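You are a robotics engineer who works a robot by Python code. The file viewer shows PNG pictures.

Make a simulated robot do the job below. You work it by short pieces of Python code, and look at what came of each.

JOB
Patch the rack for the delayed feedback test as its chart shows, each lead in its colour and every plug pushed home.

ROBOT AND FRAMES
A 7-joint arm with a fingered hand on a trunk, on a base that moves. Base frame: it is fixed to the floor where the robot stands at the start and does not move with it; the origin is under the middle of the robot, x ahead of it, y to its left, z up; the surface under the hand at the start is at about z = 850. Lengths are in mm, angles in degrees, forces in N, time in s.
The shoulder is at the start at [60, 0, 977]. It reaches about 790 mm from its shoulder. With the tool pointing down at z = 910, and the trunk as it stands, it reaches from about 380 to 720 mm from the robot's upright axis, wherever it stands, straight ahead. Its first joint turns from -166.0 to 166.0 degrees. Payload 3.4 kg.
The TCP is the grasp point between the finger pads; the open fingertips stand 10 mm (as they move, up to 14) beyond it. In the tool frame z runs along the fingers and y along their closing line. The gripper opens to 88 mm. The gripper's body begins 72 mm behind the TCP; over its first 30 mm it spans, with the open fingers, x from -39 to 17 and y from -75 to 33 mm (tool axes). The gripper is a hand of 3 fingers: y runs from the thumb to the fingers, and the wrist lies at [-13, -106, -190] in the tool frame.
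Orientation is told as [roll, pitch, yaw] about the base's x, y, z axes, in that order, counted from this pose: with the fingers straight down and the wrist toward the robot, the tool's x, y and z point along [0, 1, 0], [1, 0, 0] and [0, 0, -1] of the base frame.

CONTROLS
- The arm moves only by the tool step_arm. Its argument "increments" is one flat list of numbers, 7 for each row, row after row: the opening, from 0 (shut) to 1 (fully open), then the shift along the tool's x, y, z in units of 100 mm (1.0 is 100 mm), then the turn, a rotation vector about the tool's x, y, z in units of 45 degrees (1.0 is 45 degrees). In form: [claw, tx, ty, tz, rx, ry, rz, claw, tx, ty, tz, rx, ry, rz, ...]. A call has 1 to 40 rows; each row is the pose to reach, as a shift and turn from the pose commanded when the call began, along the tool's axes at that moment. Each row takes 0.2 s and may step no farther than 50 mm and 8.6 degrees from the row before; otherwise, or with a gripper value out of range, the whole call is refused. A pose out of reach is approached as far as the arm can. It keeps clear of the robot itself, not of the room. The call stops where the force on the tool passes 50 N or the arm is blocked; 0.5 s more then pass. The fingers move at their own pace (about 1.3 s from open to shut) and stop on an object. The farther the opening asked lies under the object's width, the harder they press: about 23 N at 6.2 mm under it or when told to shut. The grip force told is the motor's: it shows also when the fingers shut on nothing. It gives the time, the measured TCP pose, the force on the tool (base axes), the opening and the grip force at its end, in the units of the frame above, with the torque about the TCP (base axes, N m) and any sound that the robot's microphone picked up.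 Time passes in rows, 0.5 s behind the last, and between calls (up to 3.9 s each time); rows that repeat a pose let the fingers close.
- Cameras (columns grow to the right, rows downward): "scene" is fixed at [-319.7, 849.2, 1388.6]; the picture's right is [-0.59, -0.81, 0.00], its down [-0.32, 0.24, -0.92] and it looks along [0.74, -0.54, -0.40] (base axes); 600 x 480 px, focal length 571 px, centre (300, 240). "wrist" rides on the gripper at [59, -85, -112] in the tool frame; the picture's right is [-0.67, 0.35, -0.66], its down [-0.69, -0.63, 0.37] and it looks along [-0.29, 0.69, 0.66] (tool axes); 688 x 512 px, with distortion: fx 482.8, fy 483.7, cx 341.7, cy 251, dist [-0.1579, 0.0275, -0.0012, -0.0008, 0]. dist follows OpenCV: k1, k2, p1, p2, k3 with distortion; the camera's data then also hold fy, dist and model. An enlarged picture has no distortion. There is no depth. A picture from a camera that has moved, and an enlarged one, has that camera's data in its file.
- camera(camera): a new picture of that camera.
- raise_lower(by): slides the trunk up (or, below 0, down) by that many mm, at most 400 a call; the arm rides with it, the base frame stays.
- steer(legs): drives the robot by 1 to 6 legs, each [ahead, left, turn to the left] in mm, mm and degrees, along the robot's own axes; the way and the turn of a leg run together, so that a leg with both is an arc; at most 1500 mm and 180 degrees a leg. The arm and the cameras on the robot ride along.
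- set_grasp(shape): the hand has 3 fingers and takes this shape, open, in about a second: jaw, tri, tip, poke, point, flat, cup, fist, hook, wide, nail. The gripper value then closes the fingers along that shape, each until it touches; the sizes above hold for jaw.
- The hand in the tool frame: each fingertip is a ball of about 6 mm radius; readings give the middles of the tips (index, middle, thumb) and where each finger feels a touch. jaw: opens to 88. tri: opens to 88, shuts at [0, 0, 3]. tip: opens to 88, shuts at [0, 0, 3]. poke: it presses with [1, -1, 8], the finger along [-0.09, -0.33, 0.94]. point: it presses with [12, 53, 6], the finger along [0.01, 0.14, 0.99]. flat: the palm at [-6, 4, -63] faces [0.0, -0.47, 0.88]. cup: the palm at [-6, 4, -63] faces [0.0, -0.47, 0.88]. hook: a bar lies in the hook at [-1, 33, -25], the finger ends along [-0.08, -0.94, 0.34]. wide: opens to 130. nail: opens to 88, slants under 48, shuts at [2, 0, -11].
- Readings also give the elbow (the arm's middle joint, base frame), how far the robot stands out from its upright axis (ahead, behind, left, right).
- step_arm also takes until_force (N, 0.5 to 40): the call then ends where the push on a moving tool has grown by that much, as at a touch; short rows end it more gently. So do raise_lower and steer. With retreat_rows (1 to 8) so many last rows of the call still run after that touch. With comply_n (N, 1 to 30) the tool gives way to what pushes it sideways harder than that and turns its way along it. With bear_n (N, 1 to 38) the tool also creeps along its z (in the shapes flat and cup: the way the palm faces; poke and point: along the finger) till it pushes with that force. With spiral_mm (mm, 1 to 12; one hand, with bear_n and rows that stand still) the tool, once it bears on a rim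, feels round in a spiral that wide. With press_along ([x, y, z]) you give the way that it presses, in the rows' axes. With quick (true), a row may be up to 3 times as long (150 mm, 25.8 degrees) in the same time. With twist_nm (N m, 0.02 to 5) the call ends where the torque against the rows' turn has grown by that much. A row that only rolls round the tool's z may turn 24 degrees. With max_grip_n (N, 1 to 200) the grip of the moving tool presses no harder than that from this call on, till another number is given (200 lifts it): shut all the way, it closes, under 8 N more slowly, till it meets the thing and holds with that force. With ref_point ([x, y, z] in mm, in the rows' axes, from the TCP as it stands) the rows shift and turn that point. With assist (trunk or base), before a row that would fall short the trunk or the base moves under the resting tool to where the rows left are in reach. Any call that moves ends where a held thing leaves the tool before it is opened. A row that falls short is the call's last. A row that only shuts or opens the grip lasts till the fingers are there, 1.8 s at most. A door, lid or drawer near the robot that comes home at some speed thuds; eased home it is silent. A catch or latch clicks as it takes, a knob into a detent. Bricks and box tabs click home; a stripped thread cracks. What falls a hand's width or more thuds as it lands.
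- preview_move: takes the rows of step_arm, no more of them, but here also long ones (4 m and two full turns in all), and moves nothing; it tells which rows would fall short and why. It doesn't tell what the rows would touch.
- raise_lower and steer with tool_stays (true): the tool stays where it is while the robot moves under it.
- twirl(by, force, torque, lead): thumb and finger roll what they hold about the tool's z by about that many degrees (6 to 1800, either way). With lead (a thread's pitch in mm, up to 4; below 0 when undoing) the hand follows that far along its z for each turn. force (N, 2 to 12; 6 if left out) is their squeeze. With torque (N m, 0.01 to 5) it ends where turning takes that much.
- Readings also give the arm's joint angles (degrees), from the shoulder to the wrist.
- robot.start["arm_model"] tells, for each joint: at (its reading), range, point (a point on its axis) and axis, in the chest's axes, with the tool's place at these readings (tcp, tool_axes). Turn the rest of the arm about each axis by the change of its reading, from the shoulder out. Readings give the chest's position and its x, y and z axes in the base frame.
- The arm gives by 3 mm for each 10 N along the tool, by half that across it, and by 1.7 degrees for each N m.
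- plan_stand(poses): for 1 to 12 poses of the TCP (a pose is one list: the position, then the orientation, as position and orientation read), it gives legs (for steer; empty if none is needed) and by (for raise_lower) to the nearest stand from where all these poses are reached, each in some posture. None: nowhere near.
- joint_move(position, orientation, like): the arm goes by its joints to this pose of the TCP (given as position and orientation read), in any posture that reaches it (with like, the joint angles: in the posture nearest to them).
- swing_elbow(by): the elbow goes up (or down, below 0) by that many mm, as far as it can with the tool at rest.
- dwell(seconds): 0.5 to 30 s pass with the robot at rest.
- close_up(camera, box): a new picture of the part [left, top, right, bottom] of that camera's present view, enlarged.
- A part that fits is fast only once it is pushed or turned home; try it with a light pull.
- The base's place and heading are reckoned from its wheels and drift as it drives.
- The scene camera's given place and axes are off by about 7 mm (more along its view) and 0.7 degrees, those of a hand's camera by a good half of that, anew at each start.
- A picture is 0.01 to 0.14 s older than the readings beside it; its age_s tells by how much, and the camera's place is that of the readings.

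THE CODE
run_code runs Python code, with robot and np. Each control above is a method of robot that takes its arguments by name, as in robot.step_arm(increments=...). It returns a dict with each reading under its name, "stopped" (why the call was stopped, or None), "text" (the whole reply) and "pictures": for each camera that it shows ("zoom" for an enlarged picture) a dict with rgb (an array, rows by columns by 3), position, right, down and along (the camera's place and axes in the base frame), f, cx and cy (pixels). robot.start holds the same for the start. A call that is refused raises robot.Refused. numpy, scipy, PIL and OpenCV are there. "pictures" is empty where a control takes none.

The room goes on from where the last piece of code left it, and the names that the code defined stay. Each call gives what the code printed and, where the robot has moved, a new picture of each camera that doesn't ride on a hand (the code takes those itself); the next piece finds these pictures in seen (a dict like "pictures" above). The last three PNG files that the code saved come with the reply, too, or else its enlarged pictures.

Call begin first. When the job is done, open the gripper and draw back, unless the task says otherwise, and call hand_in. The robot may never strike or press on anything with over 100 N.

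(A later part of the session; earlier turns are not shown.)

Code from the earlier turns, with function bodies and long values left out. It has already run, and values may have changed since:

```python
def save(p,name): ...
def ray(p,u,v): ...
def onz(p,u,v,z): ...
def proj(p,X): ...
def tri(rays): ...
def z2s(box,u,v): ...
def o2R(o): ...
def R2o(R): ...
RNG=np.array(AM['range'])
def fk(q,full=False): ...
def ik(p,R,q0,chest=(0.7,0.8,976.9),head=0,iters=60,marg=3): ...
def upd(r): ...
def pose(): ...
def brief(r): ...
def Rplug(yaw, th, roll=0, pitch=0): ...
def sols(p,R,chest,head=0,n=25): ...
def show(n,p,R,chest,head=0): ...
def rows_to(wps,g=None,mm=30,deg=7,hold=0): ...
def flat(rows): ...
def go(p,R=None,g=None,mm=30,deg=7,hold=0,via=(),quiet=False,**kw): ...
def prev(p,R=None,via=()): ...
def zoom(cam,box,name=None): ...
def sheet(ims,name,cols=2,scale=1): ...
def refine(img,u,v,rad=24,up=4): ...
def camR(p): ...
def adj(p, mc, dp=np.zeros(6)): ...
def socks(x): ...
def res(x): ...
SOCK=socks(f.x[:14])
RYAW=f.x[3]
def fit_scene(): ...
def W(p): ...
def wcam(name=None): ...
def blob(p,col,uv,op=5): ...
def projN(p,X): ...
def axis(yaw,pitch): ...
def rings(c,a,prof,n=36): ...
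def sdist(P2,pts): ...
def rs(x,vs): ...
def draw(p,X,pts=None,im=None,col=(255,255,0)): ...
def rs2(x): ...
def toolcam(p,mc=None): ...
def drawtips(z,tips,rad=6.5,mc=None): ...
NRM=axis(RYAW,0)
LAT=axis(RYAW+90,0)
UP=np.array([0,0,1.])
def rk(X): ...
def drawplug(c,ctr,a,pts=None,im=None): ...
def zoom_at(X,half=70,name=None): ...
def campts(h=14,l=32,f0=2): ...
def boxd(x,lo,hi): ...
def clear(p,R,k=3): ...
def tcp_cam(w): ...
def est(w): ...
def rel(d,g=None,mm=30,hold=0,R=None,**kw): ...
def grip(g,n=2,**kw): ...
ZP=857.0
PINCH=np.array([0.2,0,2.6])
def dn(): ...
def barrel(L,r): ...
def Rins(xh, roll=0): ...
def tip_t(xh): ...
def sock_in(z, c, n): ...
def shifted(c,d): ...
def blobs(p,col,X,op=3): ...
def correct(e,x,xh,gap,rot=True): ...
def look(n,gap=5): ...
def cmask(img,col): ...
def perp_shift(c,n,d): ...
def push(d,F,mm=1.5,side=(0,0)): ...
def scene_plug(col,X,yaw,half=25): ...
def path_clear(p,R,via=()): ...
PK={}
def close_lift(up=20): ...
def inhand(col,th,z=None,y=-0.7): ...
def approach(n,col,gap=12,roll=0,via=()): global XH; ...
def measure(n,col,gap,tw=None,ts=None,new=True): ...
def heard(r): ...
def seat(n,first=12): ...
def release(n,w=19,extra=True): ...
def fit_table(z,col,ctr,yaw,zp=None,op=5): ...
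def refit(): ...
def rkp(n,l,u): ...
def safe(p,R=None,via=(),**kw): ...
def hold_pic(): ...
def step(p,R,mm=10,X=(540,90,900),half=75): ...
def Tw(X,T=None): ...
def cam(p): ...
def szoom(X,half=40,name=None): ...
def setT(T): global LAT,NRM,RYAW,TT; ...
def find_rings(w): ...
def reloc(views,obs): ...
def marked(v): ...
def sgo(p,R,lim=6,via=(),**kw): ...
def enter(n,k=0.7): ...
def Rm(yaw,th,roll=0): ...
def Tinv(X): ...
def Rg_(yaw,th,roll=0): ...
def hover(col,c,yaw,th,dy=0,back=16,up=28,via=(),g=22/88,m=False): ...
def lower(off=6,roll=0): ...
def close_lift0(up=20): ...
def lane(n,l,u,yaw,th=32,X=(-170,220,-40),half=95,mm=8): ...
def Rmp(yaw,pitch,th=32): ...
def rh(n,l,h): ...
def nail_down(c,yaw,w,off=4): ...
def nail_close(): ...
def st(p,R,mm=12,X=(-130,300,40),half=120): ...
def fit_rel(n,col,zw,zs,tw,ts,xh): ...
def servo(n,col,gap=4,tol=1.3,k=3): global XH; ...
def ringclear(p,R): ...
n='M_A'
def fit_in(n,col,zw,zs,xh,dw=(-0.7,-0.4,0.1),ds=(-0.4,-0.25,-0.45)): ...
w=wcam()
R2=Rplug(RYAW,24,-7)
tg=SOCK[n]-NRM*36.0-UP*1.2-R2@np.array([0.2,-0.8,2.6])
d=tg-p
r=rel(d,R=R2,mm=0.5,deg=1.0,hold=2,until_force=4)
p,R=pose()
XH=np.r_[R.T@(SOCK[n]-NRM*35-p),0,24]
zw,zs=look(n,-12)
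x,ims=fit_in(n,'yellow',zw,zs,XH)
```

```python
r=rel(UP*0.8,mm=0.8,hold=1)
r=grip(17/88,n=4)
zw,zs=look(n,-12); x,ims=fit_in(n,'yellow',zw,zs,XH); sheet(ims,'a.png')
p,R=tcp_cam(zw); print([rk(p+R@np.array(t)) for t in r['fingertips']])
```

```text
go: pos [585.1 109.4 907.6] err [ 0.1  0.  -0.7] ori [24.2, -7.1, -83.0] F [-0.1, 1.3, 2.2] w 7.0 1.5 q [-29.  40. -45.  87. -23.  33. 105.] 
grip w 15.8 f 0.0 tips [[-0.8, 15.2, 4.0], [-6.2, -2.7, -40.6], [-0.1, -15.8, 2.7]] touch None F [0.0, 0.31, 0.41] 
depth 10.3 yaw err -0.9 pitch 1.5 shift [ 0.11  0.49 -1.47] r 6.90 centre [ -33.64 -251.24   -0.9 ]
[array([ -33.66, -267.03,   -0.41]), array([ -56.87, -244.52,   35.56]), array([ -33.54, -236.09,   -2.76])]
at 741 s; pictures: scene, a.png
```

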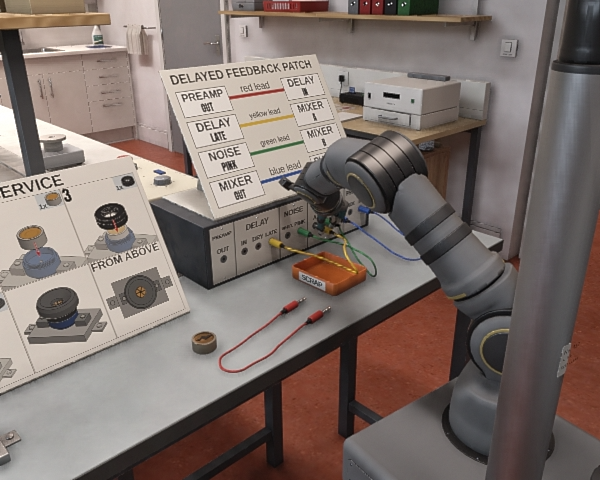

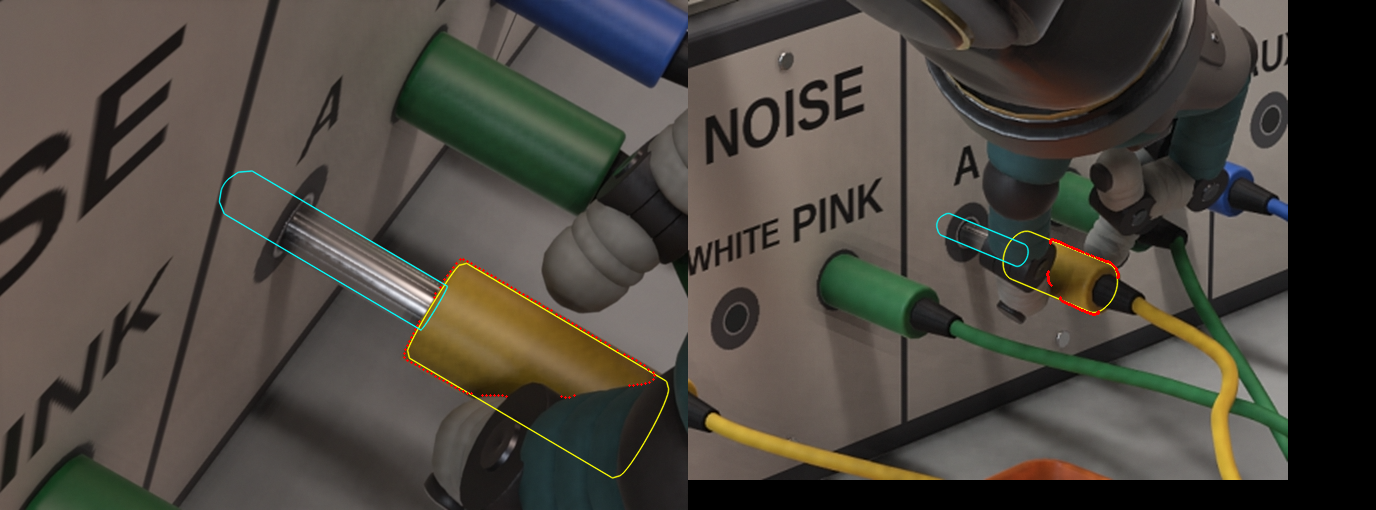

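```python
r=rel(-UP*3.0-NRM*5,mm=1.5,hold=2,until_force=3)
w=wcam(); p,R=tcp_cam(w); print([rk(p+R@np.array(t)) for t in r['fingertips']],r.get('touch'))
r=grip(0,n=5,max_grip_n=6)
zw,zs=look(n,-12); x,ims=fit_in(n,'yellow',zw,zs,XH); sheet(ims,'a.png')
```

```text
go: pos [579.7 108.7 903.8] err [-0.64  0.31 -0.3 ] ori [24.2, -7.1, -83.0] F [0.3, 0.2, 0.4] w 15.7 0.1 q [-30.  40. -46.  89. -24.  32. 106.] 
[array([ -39.05, -268.65,   -3.84]), array([ -62.27, -246.08,   32.08]), array([ -38.92, -237.71,   -6.24])] None
grip w 6.9 f 6.0 tips [[1.2, 8.1, 3.4], [-7.4, -2.9, -47.1], [-0.1, -11.7, 3.1]] touch [[1.2, 5.9, 0.9], None, [1.2, -7.2, -0.2]] F [0.1, 0.6, -0.13] 
depth 10.1 yaw err 2.0 pitch -0.8 shift [ 0.56  0.09 -0.18] r 6.83 centre [ -33.88 -252.94    0.47]
at 744 s; pictures: scene, a.png
```

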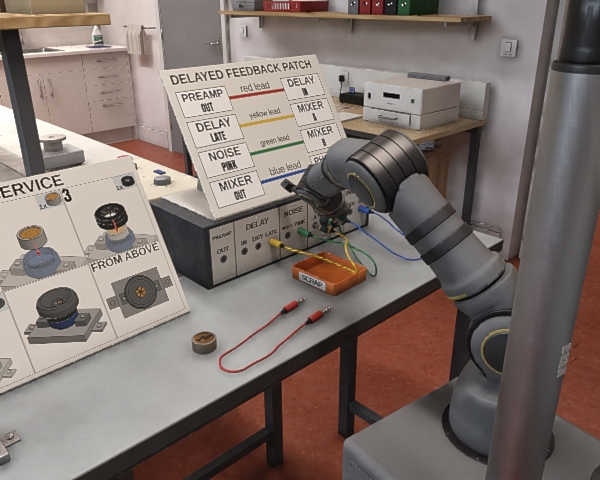

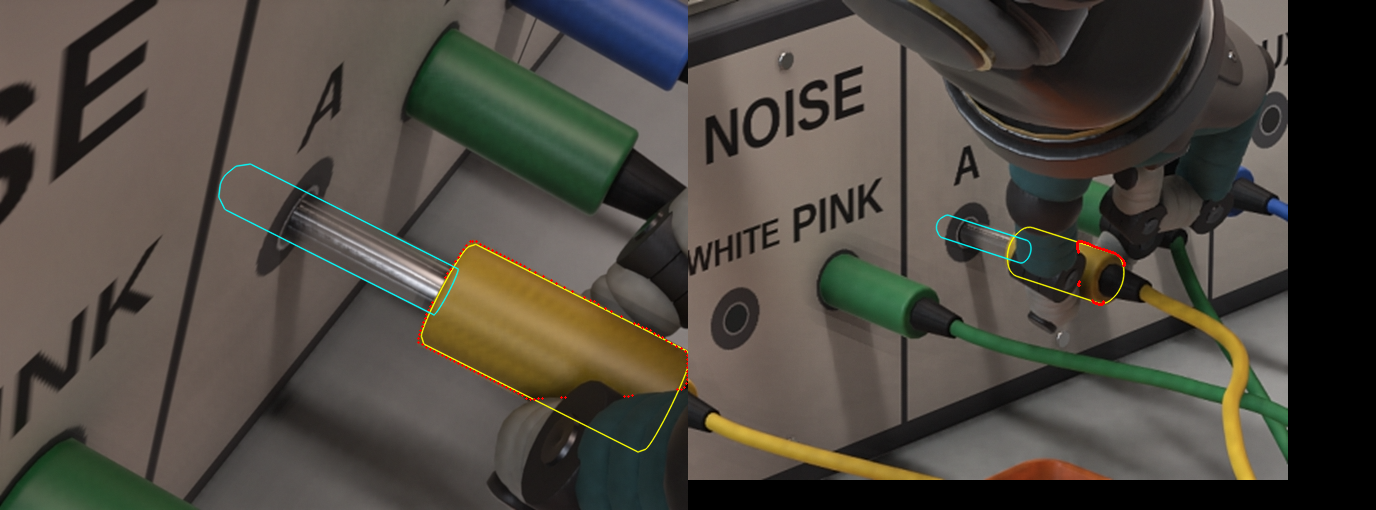

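```python
r=grip(17/88,n=4)
r=rel(UP*2.4+LAT*1.0,mm=1.5,hold=2,until_force=3)
w=wcam(); p,R=tcp_cam(w); print([rk(p+R@np.array(t)) for t in r['fingertips']],r.get('touch'))
r=grip(0,n=5,max_grip_n=6)
zw,zs=look(n,-12); x,ims=fit_in(n,'yellow',zw,zs,XH); sheet(ims,'a.png')
```

```text
grip w 12.9 f 0.0 tips [[1.2, 13.1, 4.7], [-7.4, -2.9, -47.1], [-0.1, -15.7, 2.7]] touch None F [-0.2, -0.12, -0.12] 
go: pos [580.1 109.9 905.8] err [ 0.52  0.21 -0.4 ] ori [24.2, -7.1, -83.0] F [0.6, 0.0, 0.6] w 13.9 0.0 q [-30.  39. -46.  89. -24.  32. 106.] 
[array([ -39.48, -266.12,   -1.97]), array([ -63.99, -243.4 ,   35.  ]), array([ -39.94, -236.52,   -4.59])] None
grip w 5.1 f 5.1 tips [[1.2, 8.4, 4.7], [-6.9, -3.3, -47.5], [0.6, -12.1, 2.8]] touch [[1.0, 5.6, 3.4], None, [-0.1, -8.0, 2.2]] F [-0.46, -0.05, 0.32] 
depth 9.5 yaw err 0.7 pitch 1.1 shift [-0.36  0.37 -0.83] r 6.82 centre [ -34.44 -252.16   -0.64]
at 749 s; pictures: scene, a.png
```

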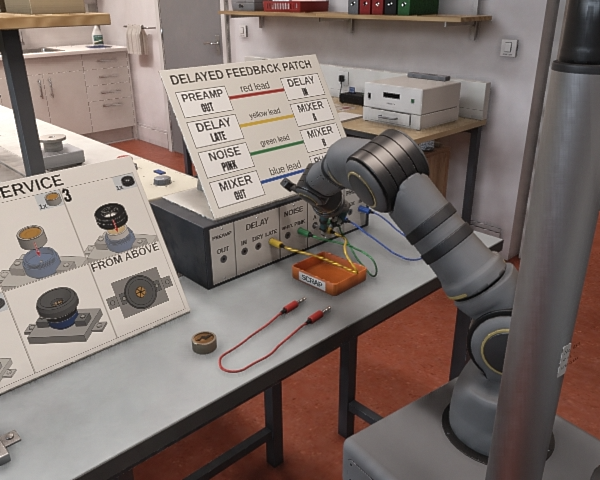

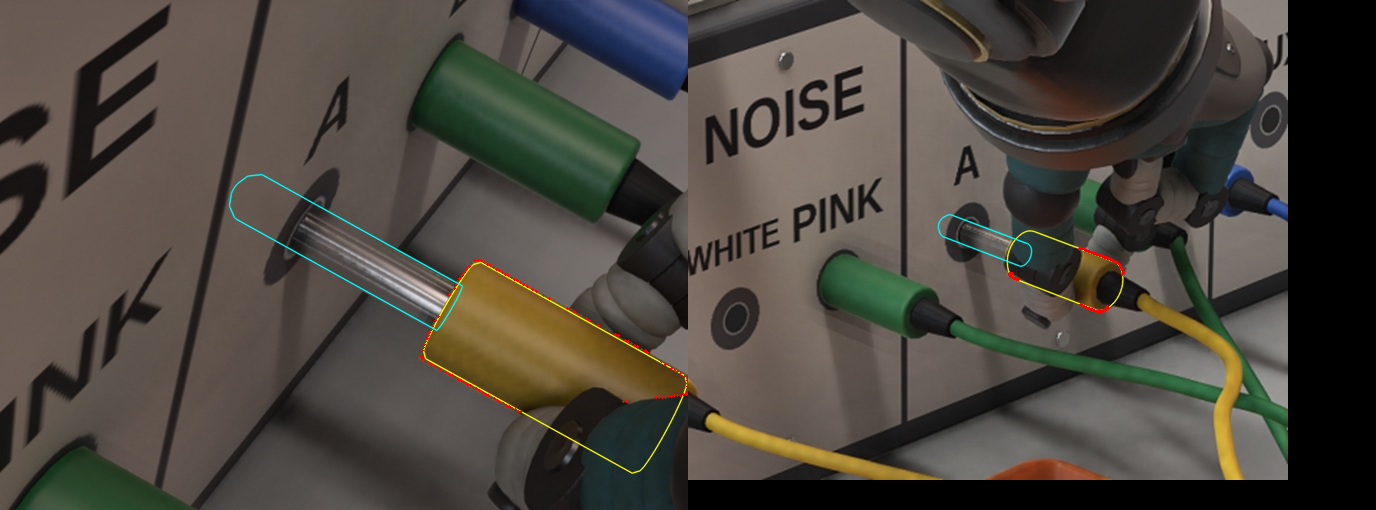

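```python
r=grip(0,n=4,max_grip_n=12); r=grip(0,n=4,max_grip_n=200)
r=push(14,14,mm=0.7,side=(0.2,0.3)); print(clear(*pose()), r['fingertips'],r.get('touch'),heard(r))
p,R=pose(); XH=np.r_[np.array([0.5,0,1.5])+axis(0,24)*5,0,24]
zw,zs=look(n,-15); x,ims=fit_in(n,'yellow',zw,zs,XH); sheet(ims,'a.png')
```

```text
grip w 5.3 f 11.7 tips [[1.2, 8.4, 4.7], [-6.8, -3.1, -49.4], [0.1, -11.2, 1.8]] touch [[1.2, 5.6, 3.1], None, [-0.5, -8.0, 2.9]] F [-0.28, 0.09, -0.27] 
grip w 3.8 f 22.4 tips [[1.2, 8.4, 4.7], [-6.8, -3.1, -49.4], [0.1, -11.2, 1.8]] touch [[0.0, 6.3, 3.3], None, [0.3, -7.1, 2.1]] F [-0.53, 0.02, 0.05] 
moved [8.79 1.04 0.  ] F(n,l,u) [-8.96  0.09 -0.2 ] tcp rk [ -32.06 -250.72    0.36] grip 3.8 23.1 None
[(21.7, 'th1'), (23.0, 'idx'), (23.6, 'idx2')] [[1.2, 8.4, 4.7], [-6.8, -3.1, -49.4], [-0.9, -9.9, 1.8]] [[0.3, 6.2, 2.6], None, [-0.7, -7.0, 1.8]] []
depth 17.8 yaw err 0.3 pitch -1.3 shift [ 0.6   0.59 -0.76] r 6.83 centre [ -26.18 -251.89    0.59]
at 756 s; pictures: scene, a.png
```

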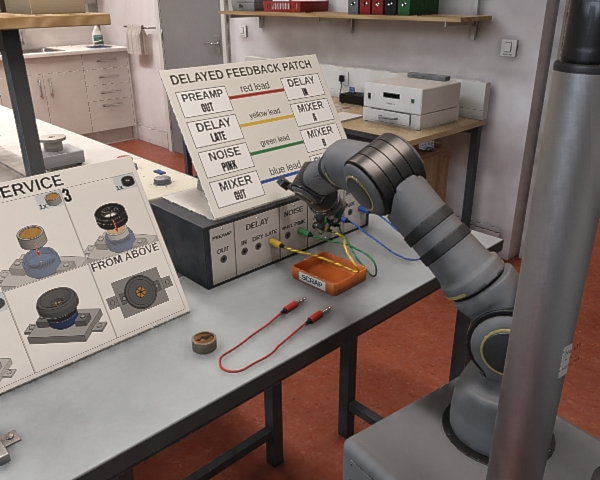

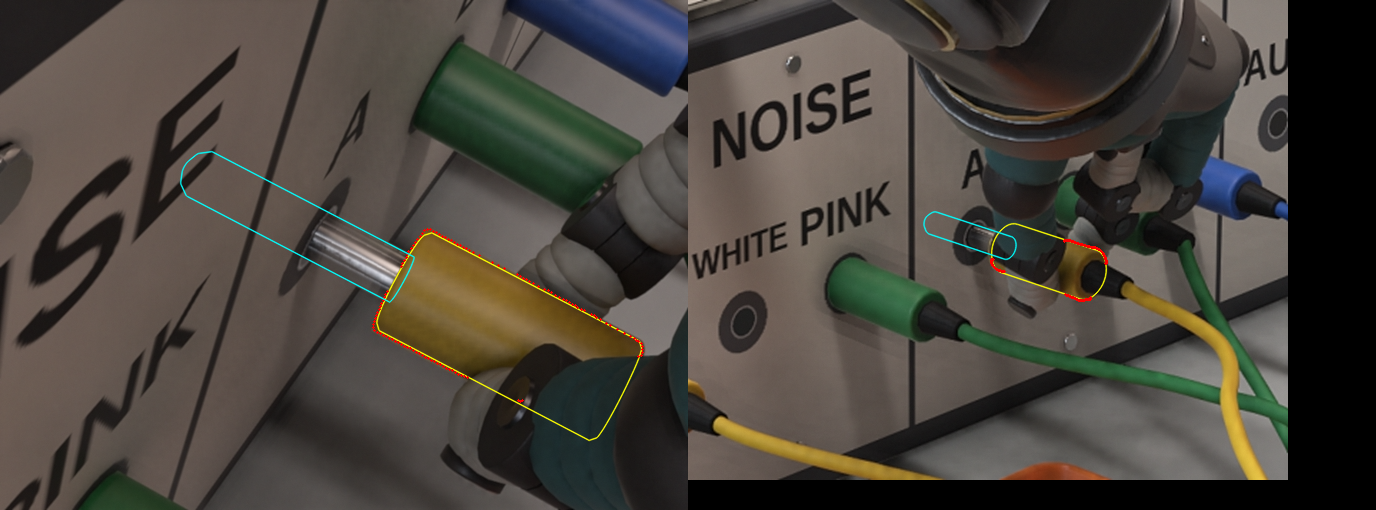

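```python
H=[]
for d,F in ((12,10),(4,7),(3,5),(2,4)):
    r=push(d,F,mm=0.7,side=(0,-0.4 if d>10 else 0)); H+=heard(r); print('   ',r['fingertips'],r.get('touch'),clear(*pose())[0])
    Fn=-np.array(r['force'])@NRM
    if H or Fn>20 or rk(pose()[0])[2]>4 or clear(*pose())[0][0]<4: break
print(H)
zw,zs=look(n,-15); sheet([zw['rgb'],zs['rgb']],'a.png')
```

```text
moved [11.76 -0.24 -0.6 ] F(n,l,u) [-10.42   1.28   0.6 ] tcp rk [ -20.3  -250.96   -0.24] grip 4.3 23.2 None
    [[1.2, 8.4, 4.7], [-6.8, -3.1, -49.4], [-0.2, -9.9, 1.5]] [[1.0, 6.2, 3.3], None, [-0.1, -6.7, 1.9]] (9.8, 'th1')
['heard: snap']
at 760 s; pictures: scene, a.png
```

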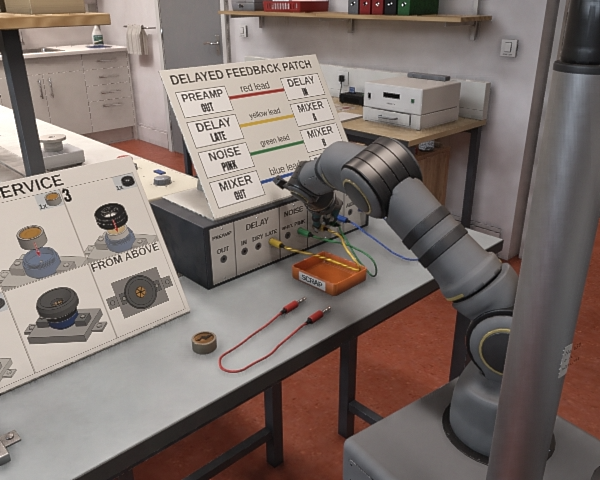

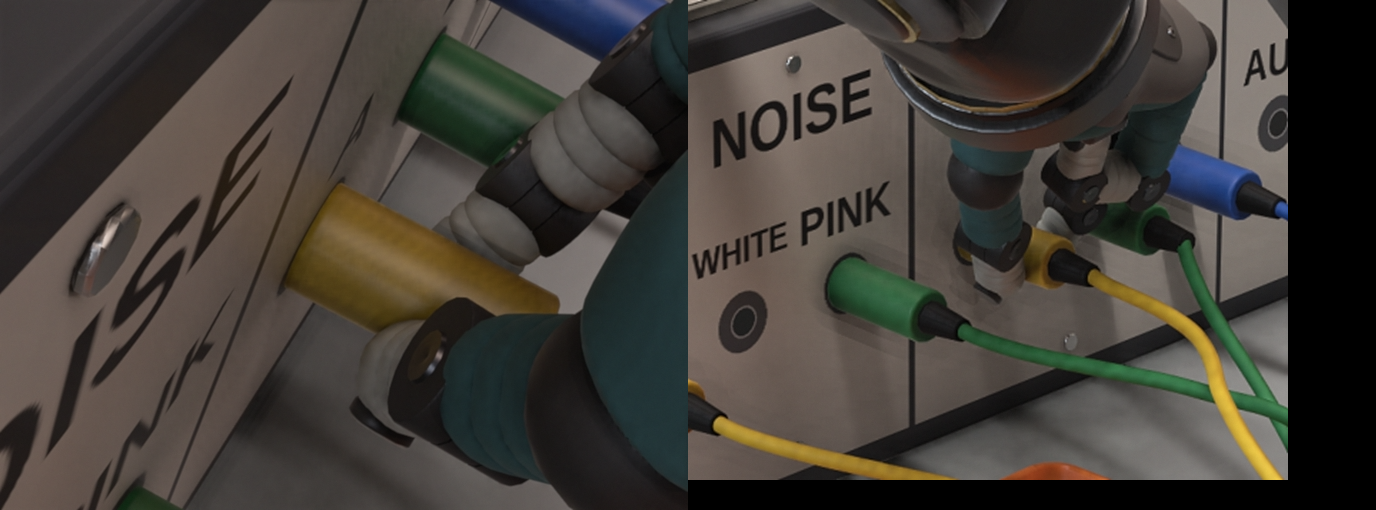

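```python
ims=release('M_A',w=19)
r=sgo(rh(-130,-200,150),Rplug(RYAW,22))
S=robot.camera(camera='scene')['pictures']['scene']
z=zoom('scene',[190,270,360,390])
sheet(ims+[z['rgb'],zoom('scene',[250,190,440,310])['rgb']],'a.png')
```

```text
moved [1.03 0.18 1.5 ] F(n,l,u) [-16.37   2.92   0.6 ] tcp rk [ -19.27 -250.78    1.26] grip 4.3 23.0 None
force before opening [-9.2, -0.1, 1.0]
grip w 17.4 f 0.0 tips [[-0.5, 15.0, 3.3], [-7.4, -4.0, -40.9], [0.0, -16.5, 1.8]] touch None F [-1.13, 0.14, 0.1] 
go: pos [575.4 108.6 948. ] err [-0.09 -1.55  1.5 ] ori [24.4, -7.1, -83.5] F [-1.0, -1.1, 0.2] w 17.4 0.0 q [-31.  34. -46.  88. -24.  37. 102.] 
go: pos [483.  149.8 998.3] err [-2.2  -0.39 -1.74] ori [22.2, 0.0, -82.8] F [-0.5, 0.1, 0.1] w 17.4 0.1 q [-49.   7. -53. 104. -36.  50. 106.]
at 768 s; pictures: scene, a.png
```

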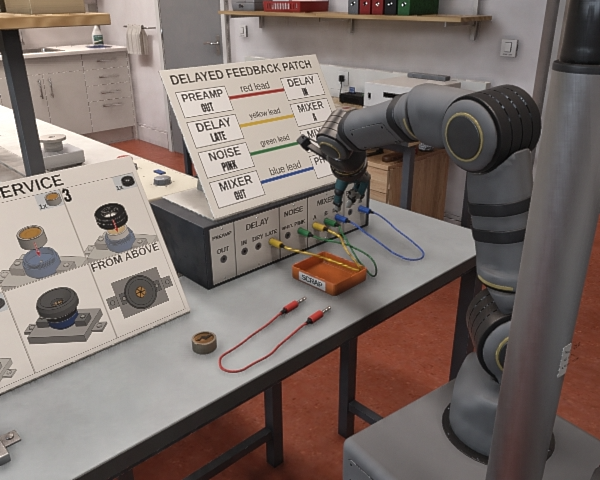

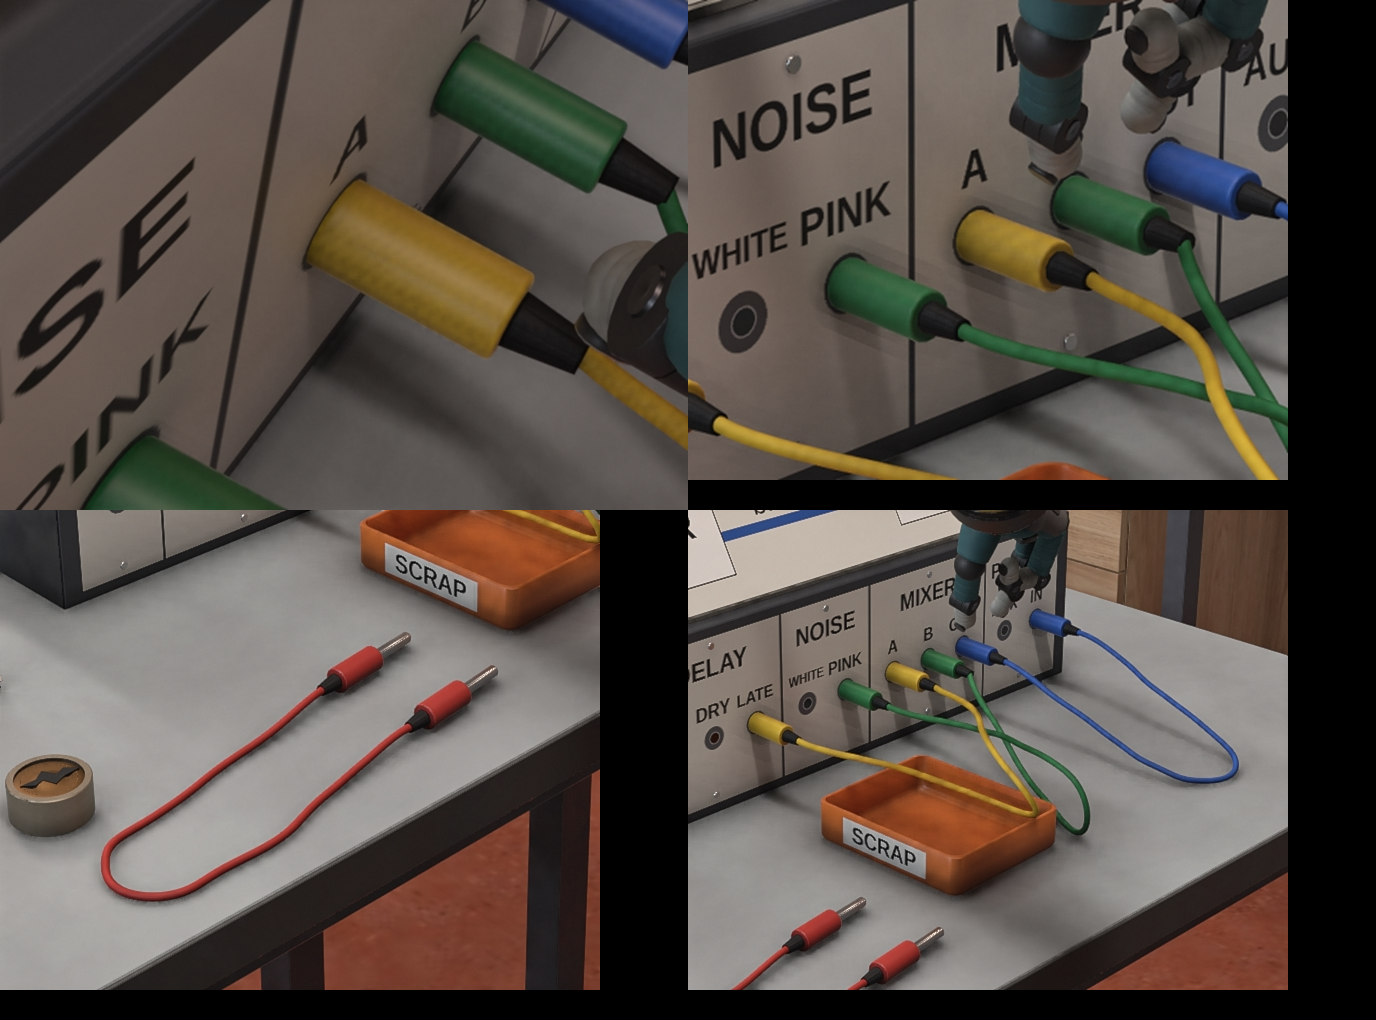

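```python
c1,y1_,im1=scene_plug('red',onz(cam(S),291,306,ZP),-75,half=22); c2,y2_,im2=scene_plug('red',onz(cam(S),316,316,ZP),-75,half=22)
print(rk(c1),rk(c2)); print(RNG.T)
rng=np.random.default_rng(0)
def anyik(p,R,chest,N=25):
    out=[]
    for i in range(N):
        q0=rng.uniform(RNG[:,0],RNG[:,1])*0.7; q0[3]=abs(q0[3])
        q,ok=ik(p,R,q0,chest=chest,head=-0.3,iters=80)
        if ok: out.append((min((q-RNG[:,0]).min(),(RNG[:,1]-q).min()),q))
    return sorted(out,key=lambda t:-t[0])
for by in (254,340,420):
  for yw in (-75,-55,-40,-25):
    R=Rplug(yw,22); p=(c1 if yw<-60 else rh(-100,20,7))-R@PINCH
    o=anyik(p,R,(-33,by,981),N=14); print(by,yw,len(o),[(round(m),np.round(q).astype(int).tolist()) for m,q in o[:2]])
sheet([im1,im2],'a.png')
```

```text
plug [426.11 321.99 857.  ] yaw -75.3 r 6.52 res75 0.76
plug [370.45 308.3  857.  ] yaw -75.7 r 6.55 res75 0.78
[-167.69  -22.27  -48.44] [-224.61  -29.07  -48.44]
[[-164.  -84. -147.    2. -164. -115. -172.]
 [ 164.  118.  147.  147.  164.  115.  172.]]
254 -75 6 [(9, [-14, 48, 10, 68, -20, 106, -162]), (8, [-10, 49, 18, 68, 156, -107, 21])]
254 -55 2 [(3, [-45, 72, -56, 40, -161, -111, -20]), (3, [-45, 72, -56, 40, -161, -111, -20])]
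254 -40 7 [(11, [-43, 55, -27, 59, -12, 95, 161]), (11, [-61, 86, -93, 59, 46, 104, 132])]
254 -25 10 [(34, [-64, 59, -58, 73, 7, 80, 138]), (32, [-69, 69, -73, 73, 22, 83, 129])]
340 -75 10 [(13, [-52, 72, -78, 77, 31, 102, 149]), (12, [5, 44, 25, 77, 147, -103, 16])]
340 -55 8 [(18, [-47, 65, -59, 61, 15, 97, 150]), (10, [-52, 83, -89, 61, -137, -105, -44])]
340 -40 5 [(32, [-56, 61, -63, 75, 11, 83, 139]), (7, [13, 58, 56, 75, 110, -108, 2])]
340 -25 6 [(26, [-19, 36, 3, 87, 138, -78, -19]), (14, [-36, 38, -20, 87, 150, -73, -26])]
420 -75 9 [(8, [-5, 40, -4, 80, 156, -93, -1]), (6, [32, 52, 52, 80, 126, -109, 18])]
420 -55 12 [(26, [-44, 65, -65, 70, 16, 89, 141]), (25, [-40, 59, -54, 70, 6, 87, 147])]
420 -40 10 [(29, [-43, 49, -48, 83, -7, 74, 143]), (28, [-56, 89, -98, 83, -131, -87, -71])]
420 -25 6 [(36, [-48, 42, -49, 94, -14, 60, 136]), (25, [126, -47, 122, 94, -4, 59, 129])]
at 768 s; pictures: a.png
```

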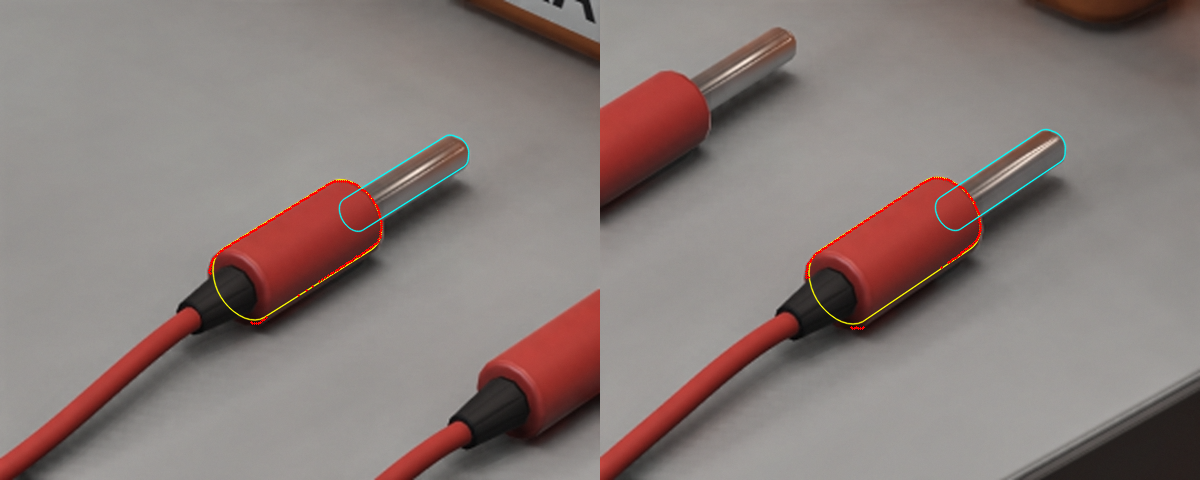

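```python
r=sgo(rh(-170,-80,150),Rplug(60,5),g=22/88)
r=sgo(rh(-170,-45,110),Rm(-75,0),g=22/88)
im=hover('red',c1,y1_,0,dy=0,back=-20,up=36,m=True)
print(rk(PK['c']),PK['yaw'])
sheet([im,PK['w']['rgb']],'a.png')
```

```text
go: pos [ 432.8  266.1 1001.3] err [1.94 1.68 1.26] ori [5.1, 0.1, -30.1] F [-0.2, -0.4, -0.2] w 20.8 0.0 q [-58. -13. -45. 115. -40.  49.  64.] 
go: pos [425.2 297.4 961.2] err [-1.39 -1.75  1.16] ori [-0.1, 0.3, 15.1] F [0.3, 0.2, 0.3] w 20.8 0.0 q [-81. -25. -68. 121. -33.  35.  14.] 
go: pos [430.8 301.9 893.2] err [-0.37 -0.75  0.2 ] ori [0.3, -0.2, 14.8] F [-0.2, 0.0, -0.9] w 20.8 0.1 q [-96. -18. -88. 126. -32.  19.  14.] 
plug [428.2  321.19 857.  ] yaw -75.2 r 6.76 res75 0.46
[-165.72  -23.33  -48.44] -75.17698259611682
at 773 s; pictures: scene, a.png
```

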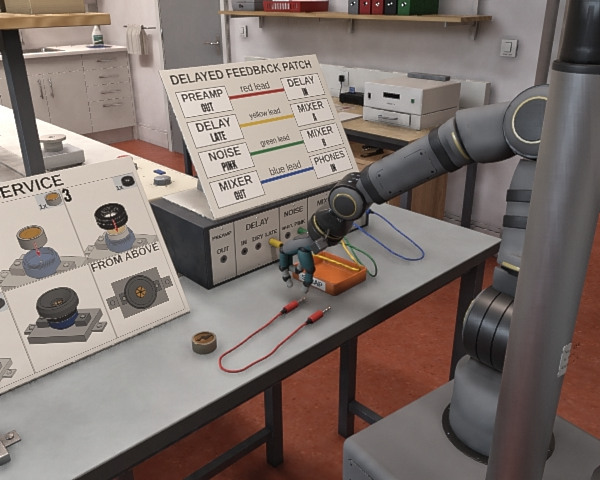

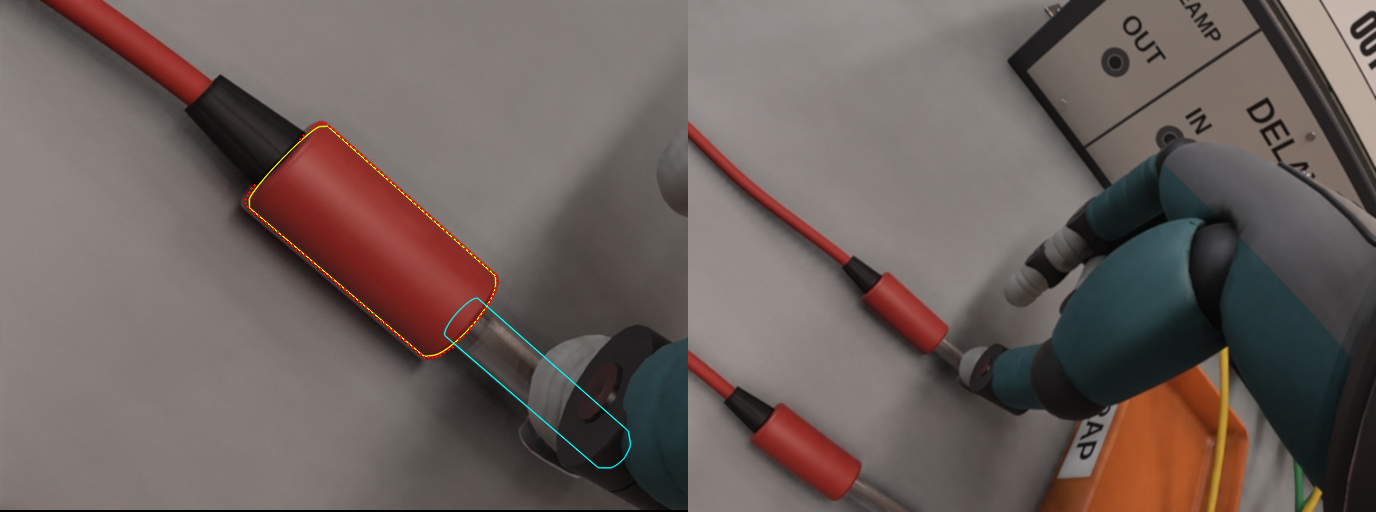

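```python
ims=lower(off=2)
w=wcam(); p,R=tcp_cam(w); a=axis(PK['yaw'],0); rt=np.cross(a,UP)
d=p+R@np.array([0,-1,2.5])-PK['c']; print('along,right',d@a,d@rt)
assert abs(d@rt)<3.5 and abs(d@a+2)<5
r=grip(0,n=3,max_grip_n=8,bear_n=2.5,press_along=dn())
r=rel([0,0,6],mm=3,hold=1); print(r['fingertips'],r.get('touch'))
r=grip(0,n=3,max_grip_n=12)
def tab(): return zoom('scene',[180,240,380,400])['rgb']
sheet(ims+[zoom('wrist',[200,220,440,420])['rgb'],tab()],'a.png')
```

```text
go: pos [427.9 324.  859.6] err [ 2.5 -0.7  3.9] ori [-0.4, -0.1, 14.7] F [0.2, 1.1, 0.3] w 22.3 0.0 q [-116.  -13. -106.  129.  -37.   12.   24.] stopped in row 12: the force on the tool changed by as much as was asked; the commanded pose now lies on the row's line, as far along as the tool got
tips [[-0.3, 17.2, 2.9], [-7.4, -3.8, -40.3], [-0.1, -17.7, 2.4]] touch [[3.1, 17.5, 10.2], None, None]
tip heights [856.3, 899.5, 856.8] [849.0]
along,right -1.293216769001651 1.8196165817352277
grip w 9.9 f 8.2 tips [[0.8, 10.5, 3.1], [-6.8, -2.2, -48.5], [-0.2, -12.1, 2.7]] touch [[2.4, 8.6, 5.8], None, [1.2, -6.7, 2.3]] F [-0.05, -1.19, 2.91] 
go: pos [426.  324.4 864.9] err [-1.1  0.1 -1.1] ori [-0.5, 0.0, 14.7] F [0.6, -0.1, -0.1] w 9.8 7.8 q [-112.  -13. -102.  129.  -36.   13.   23.] 
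[[0.8, 10.5, 3.1], [-6.8, -2.2, -48.5], [-0.2, -12.1, 2.7]] [[-0.1, 6.4, 3.4], None, [2.0, -6.7, 1.7]]
grip w 10.9 f 12.1 tips [[4.2, 10.2, 2.4], [-6.8, -2.2, -48.5], [0.5, -11.0, 2.3]] touch [[2.2, 6.8, 2.7], None, [2.2, -6.8, 2.5]] F [0.27, -0.04, -0.41]
at 782 s; pictures: scene, a.png
```

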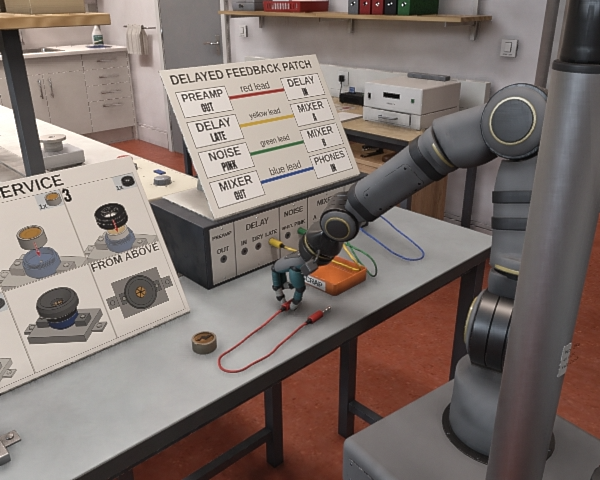

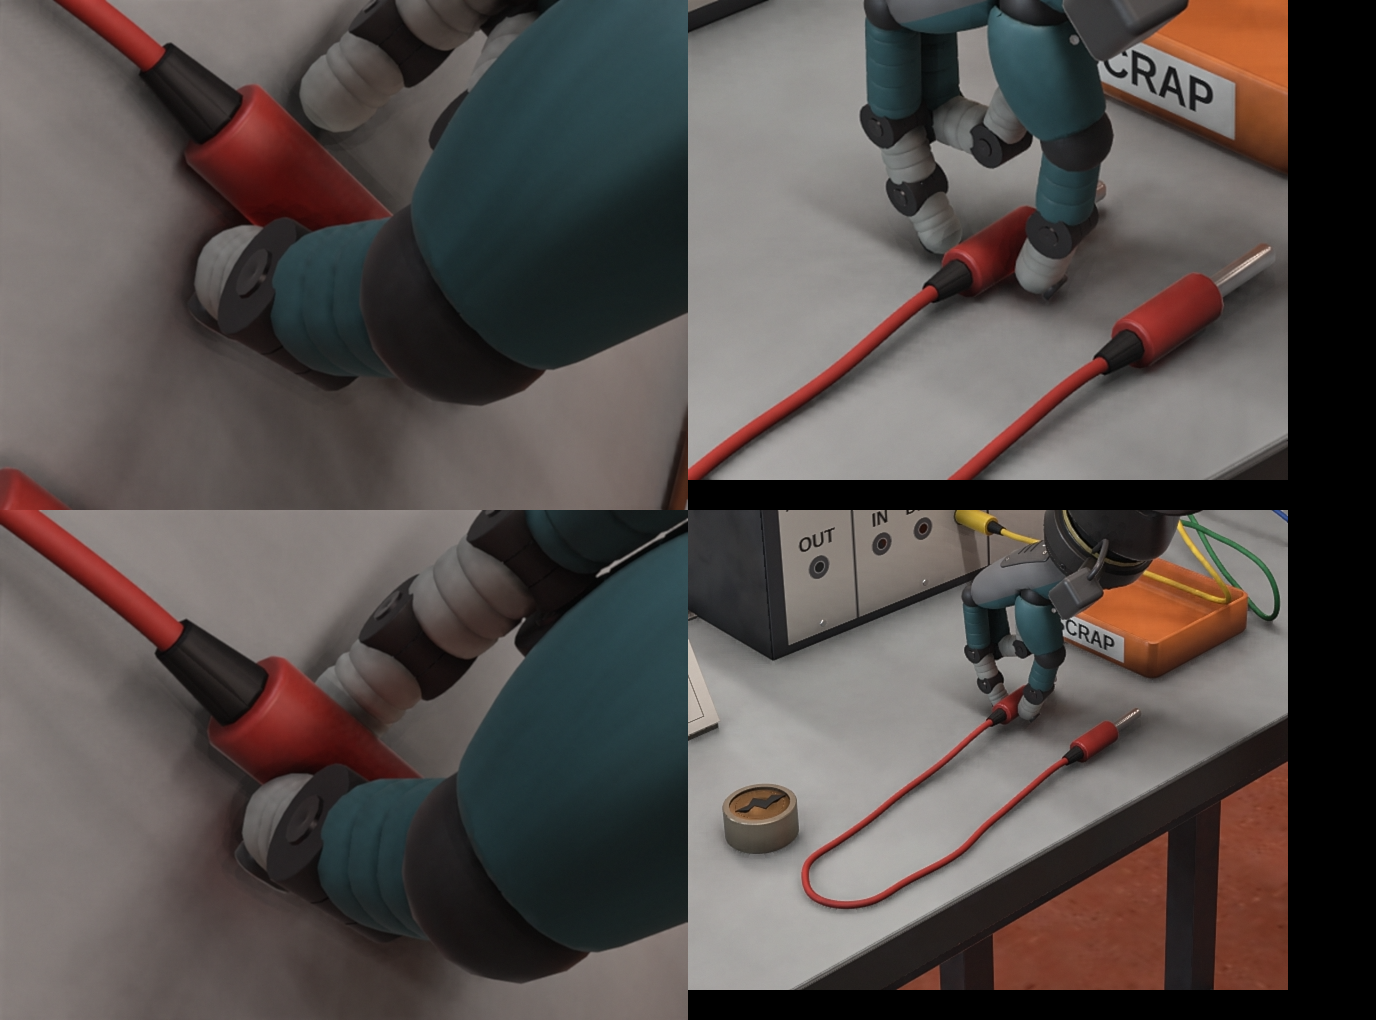

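```python
r=sgo(rh(-125,-5,15),Rm(-55,0),mm=4,deg=2,hold=2)
a1=tab()
r=sgo(rh(-108,8,15),Rm(-28,0),mm=3,deg=2,hold=2); print(r['fingertips'],r.get('touch'))
sheet([a1,tab(),zoom('wrist',[100,120,440,420])['rgb']],'a.png')
```

```text
go: pos [466.5 343.7 864.6] err [ 0.13 -0.65 -0.44] ori [0.4, 0.1, 34.9] F [0.0, 0.2, 0.0] w 10.8 12.1 q [-121.  -39. -105.  115.  -44.   25.    1.] 
go: pos [481.7 359.1 866.6] err [ 0.04 -0.22  1.56] ori [0.0, 0.1, 62.0] F [0.0, 0.0, -0.5] w 10.4 12.4 q [-126.  -61.  -98.  100.  -43.   45.  -32.] 
[[4.2, 10.2, 2.4], [-6.8, -2.2, -48.5], [2.9, -11.3, 2.0]] [[1.7, 7.2, 3.2], None, [2.2, -7.1, 2.3]]
at 789 s; pictures: scene, a.png
```

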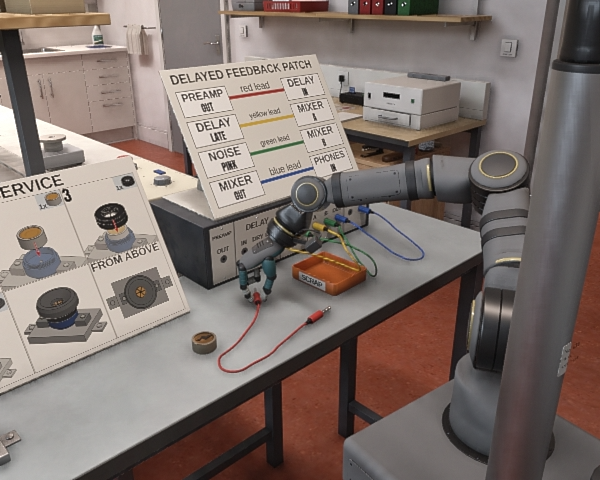

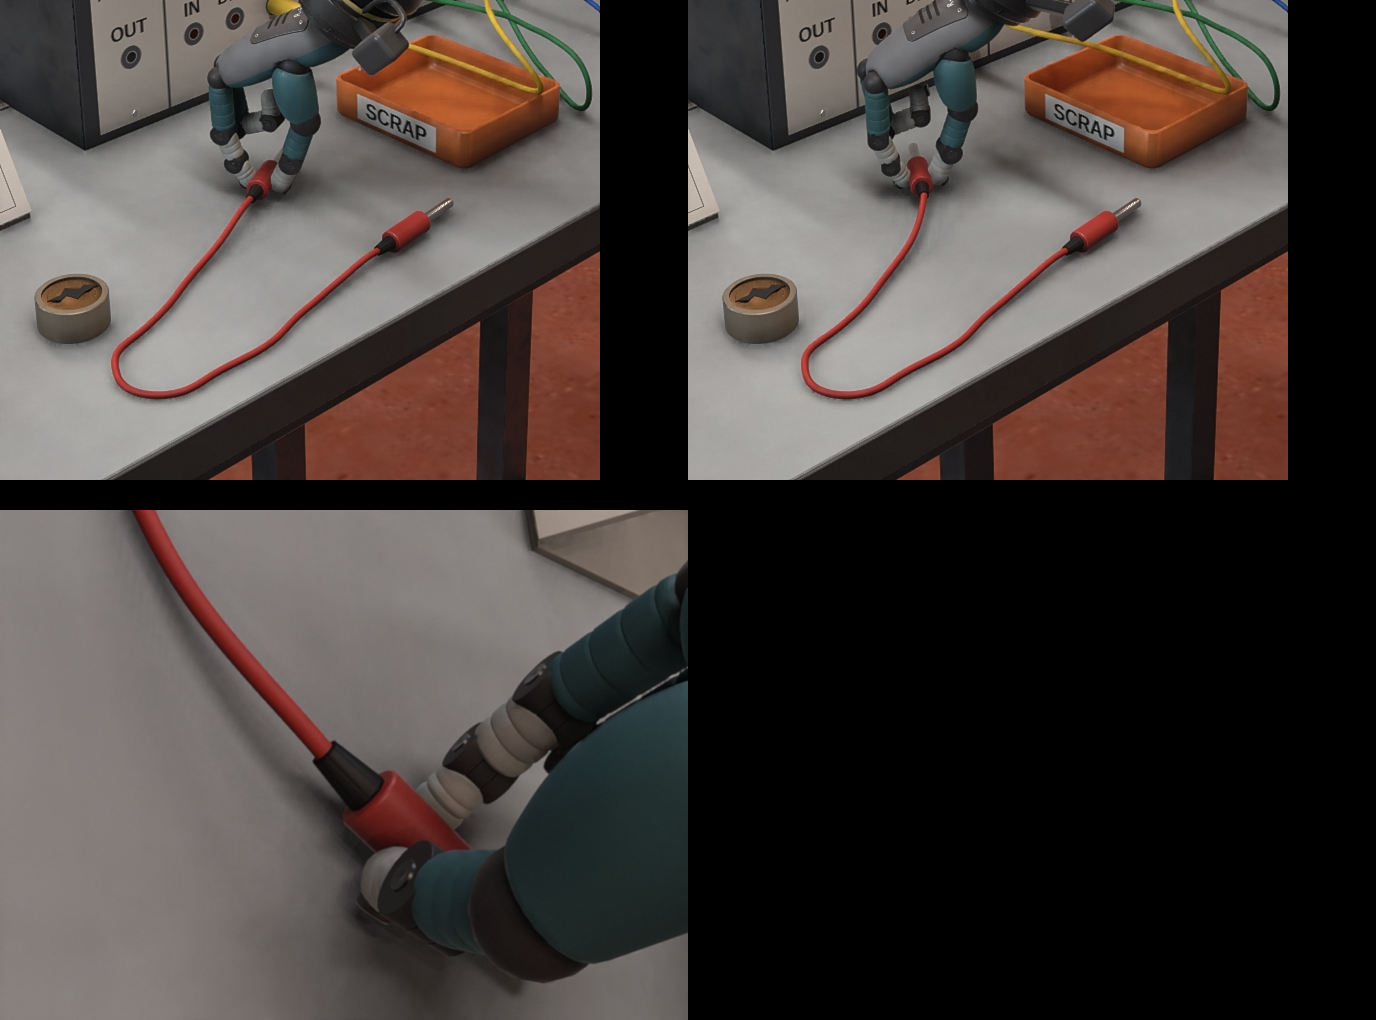

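```python
r=rel([0,0,-11],mm=0.8,until_force=2)
r=grip(22/88,n=4)
a1=zoom('wrist',[100,120,440,420])['rgb']
r=rel([0,0,45],mm=8,hold=1)
print(r['elbow'])
sheet([a1,tab()],'a.png')
```

```text
go: pos [480.7 359.8 860. ] err [-1.   0.7  4.4] ori [0.0, 0.1, 62.0] F [-0.3, -0.1, 1.7] w 8.9 12.0 q [-126.  -61.  -99.  100.  -44.   44.  -31.] stopped in row 10: the force on the tool changed by as much as was asked; the commanded pose now lies on the row's line, as far along as the tool got
grip w 22.7 f 0.0 tips [[0.3, 16.9, 2.8], [-7.6, -3.2, -40.3], [0.2, -17.7, 3.1]] touch [None, None, [3.1, -20.2, 9.2]] F [0.11, -0.02, 1.22] 
go: pos [482.6 359.8 904.8] err [1.4 0.5 0.3] ori [0.0, 0.1, 62.0] F [0.4, 0.6, 0.6] w 20.2 0.2 q [-125.  -58.  -94.   97.  -40.   50.  -31.] 
[183.3, 88.9, 1119.6]
at 795 s; pictures: scene, a.png
```

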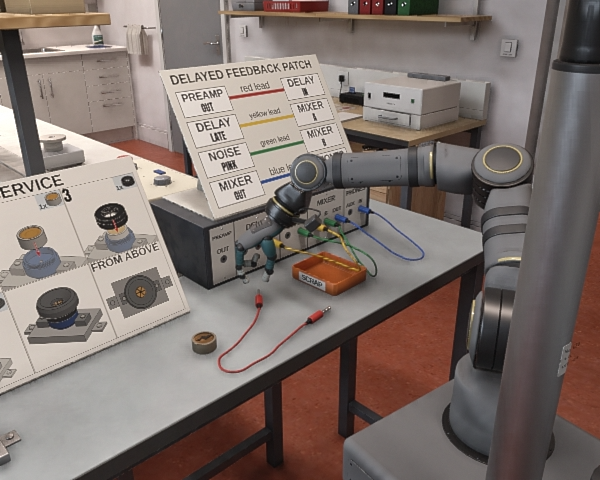

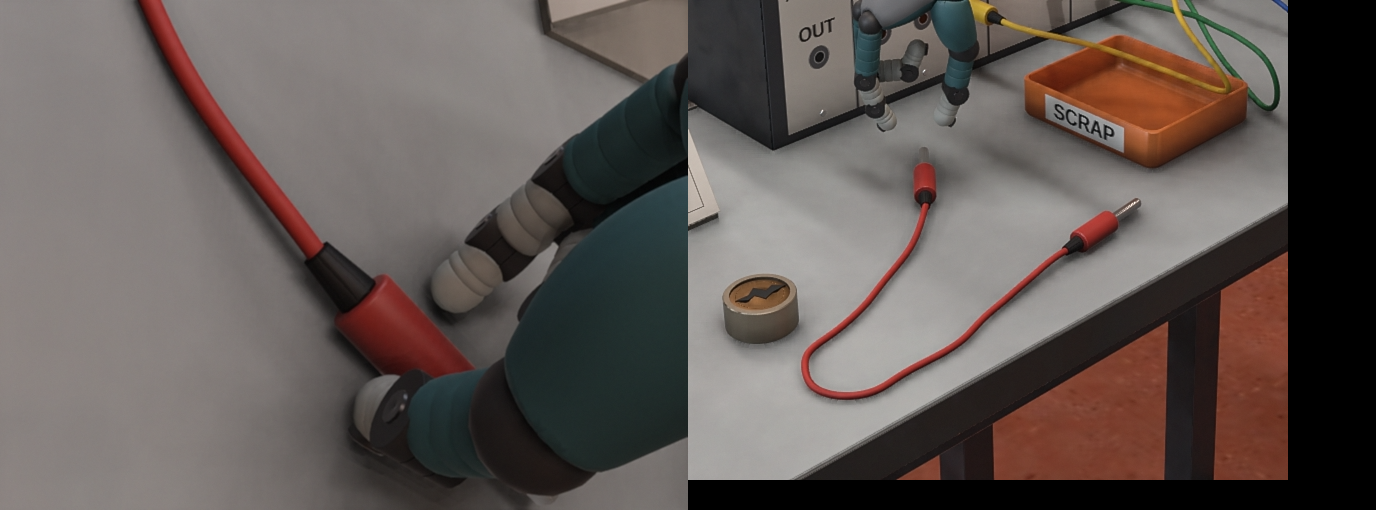

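```python
r=sgo(rh(-200,-40,140),Rm(-70,0),g=22/88)
p,R=pose()
r=upd(robot.joint_move(position=list(map(float,p)),orientation=list(map(float,R2o(R))),like=[-20,-10,0,125,-10,45,20])); print(r['joint angles'],r['elbow'],r['stopped'])
im=hover('red',c2,y2_,0,dy=0,back=-20,up=36,m=True)
print(rk(PK['c']),PK['yaw'])
sheet([im,PK['w']['rgb']],'a.png')
```

```text
go: pos [394.1 301.4 990.7] err [-2.1   0.94  0.66] ori [-0.2, -0.2, 20.3] F [-1.0, 0.3, 0.0] w 20.2 0.1 q [-73. -34. -56. 123. -35.  42.  11.] 
[-41.2, -19.4, -34.1, 122.9, -2.8, 37.1, -14.0] [-5.0, 197.3, 1235.3] None
go: pos [378.4 289.3 892.6] err [ 3.01  0.38 -0.4 ] ori [0.0, 0.0, 14.4] F [-0.1, 0.7, 0.8] w 20.2 0.1 q [-40. -14. -37. 139.  -1.  17. -14.] 
plug [370.57 307.61 857.  ] yaw -75.4 r 6.68 res75 0.44
[-224.57  -29.77  -48.44] -75.3935576714703
at 800 s; pictures: scene, a.png
```

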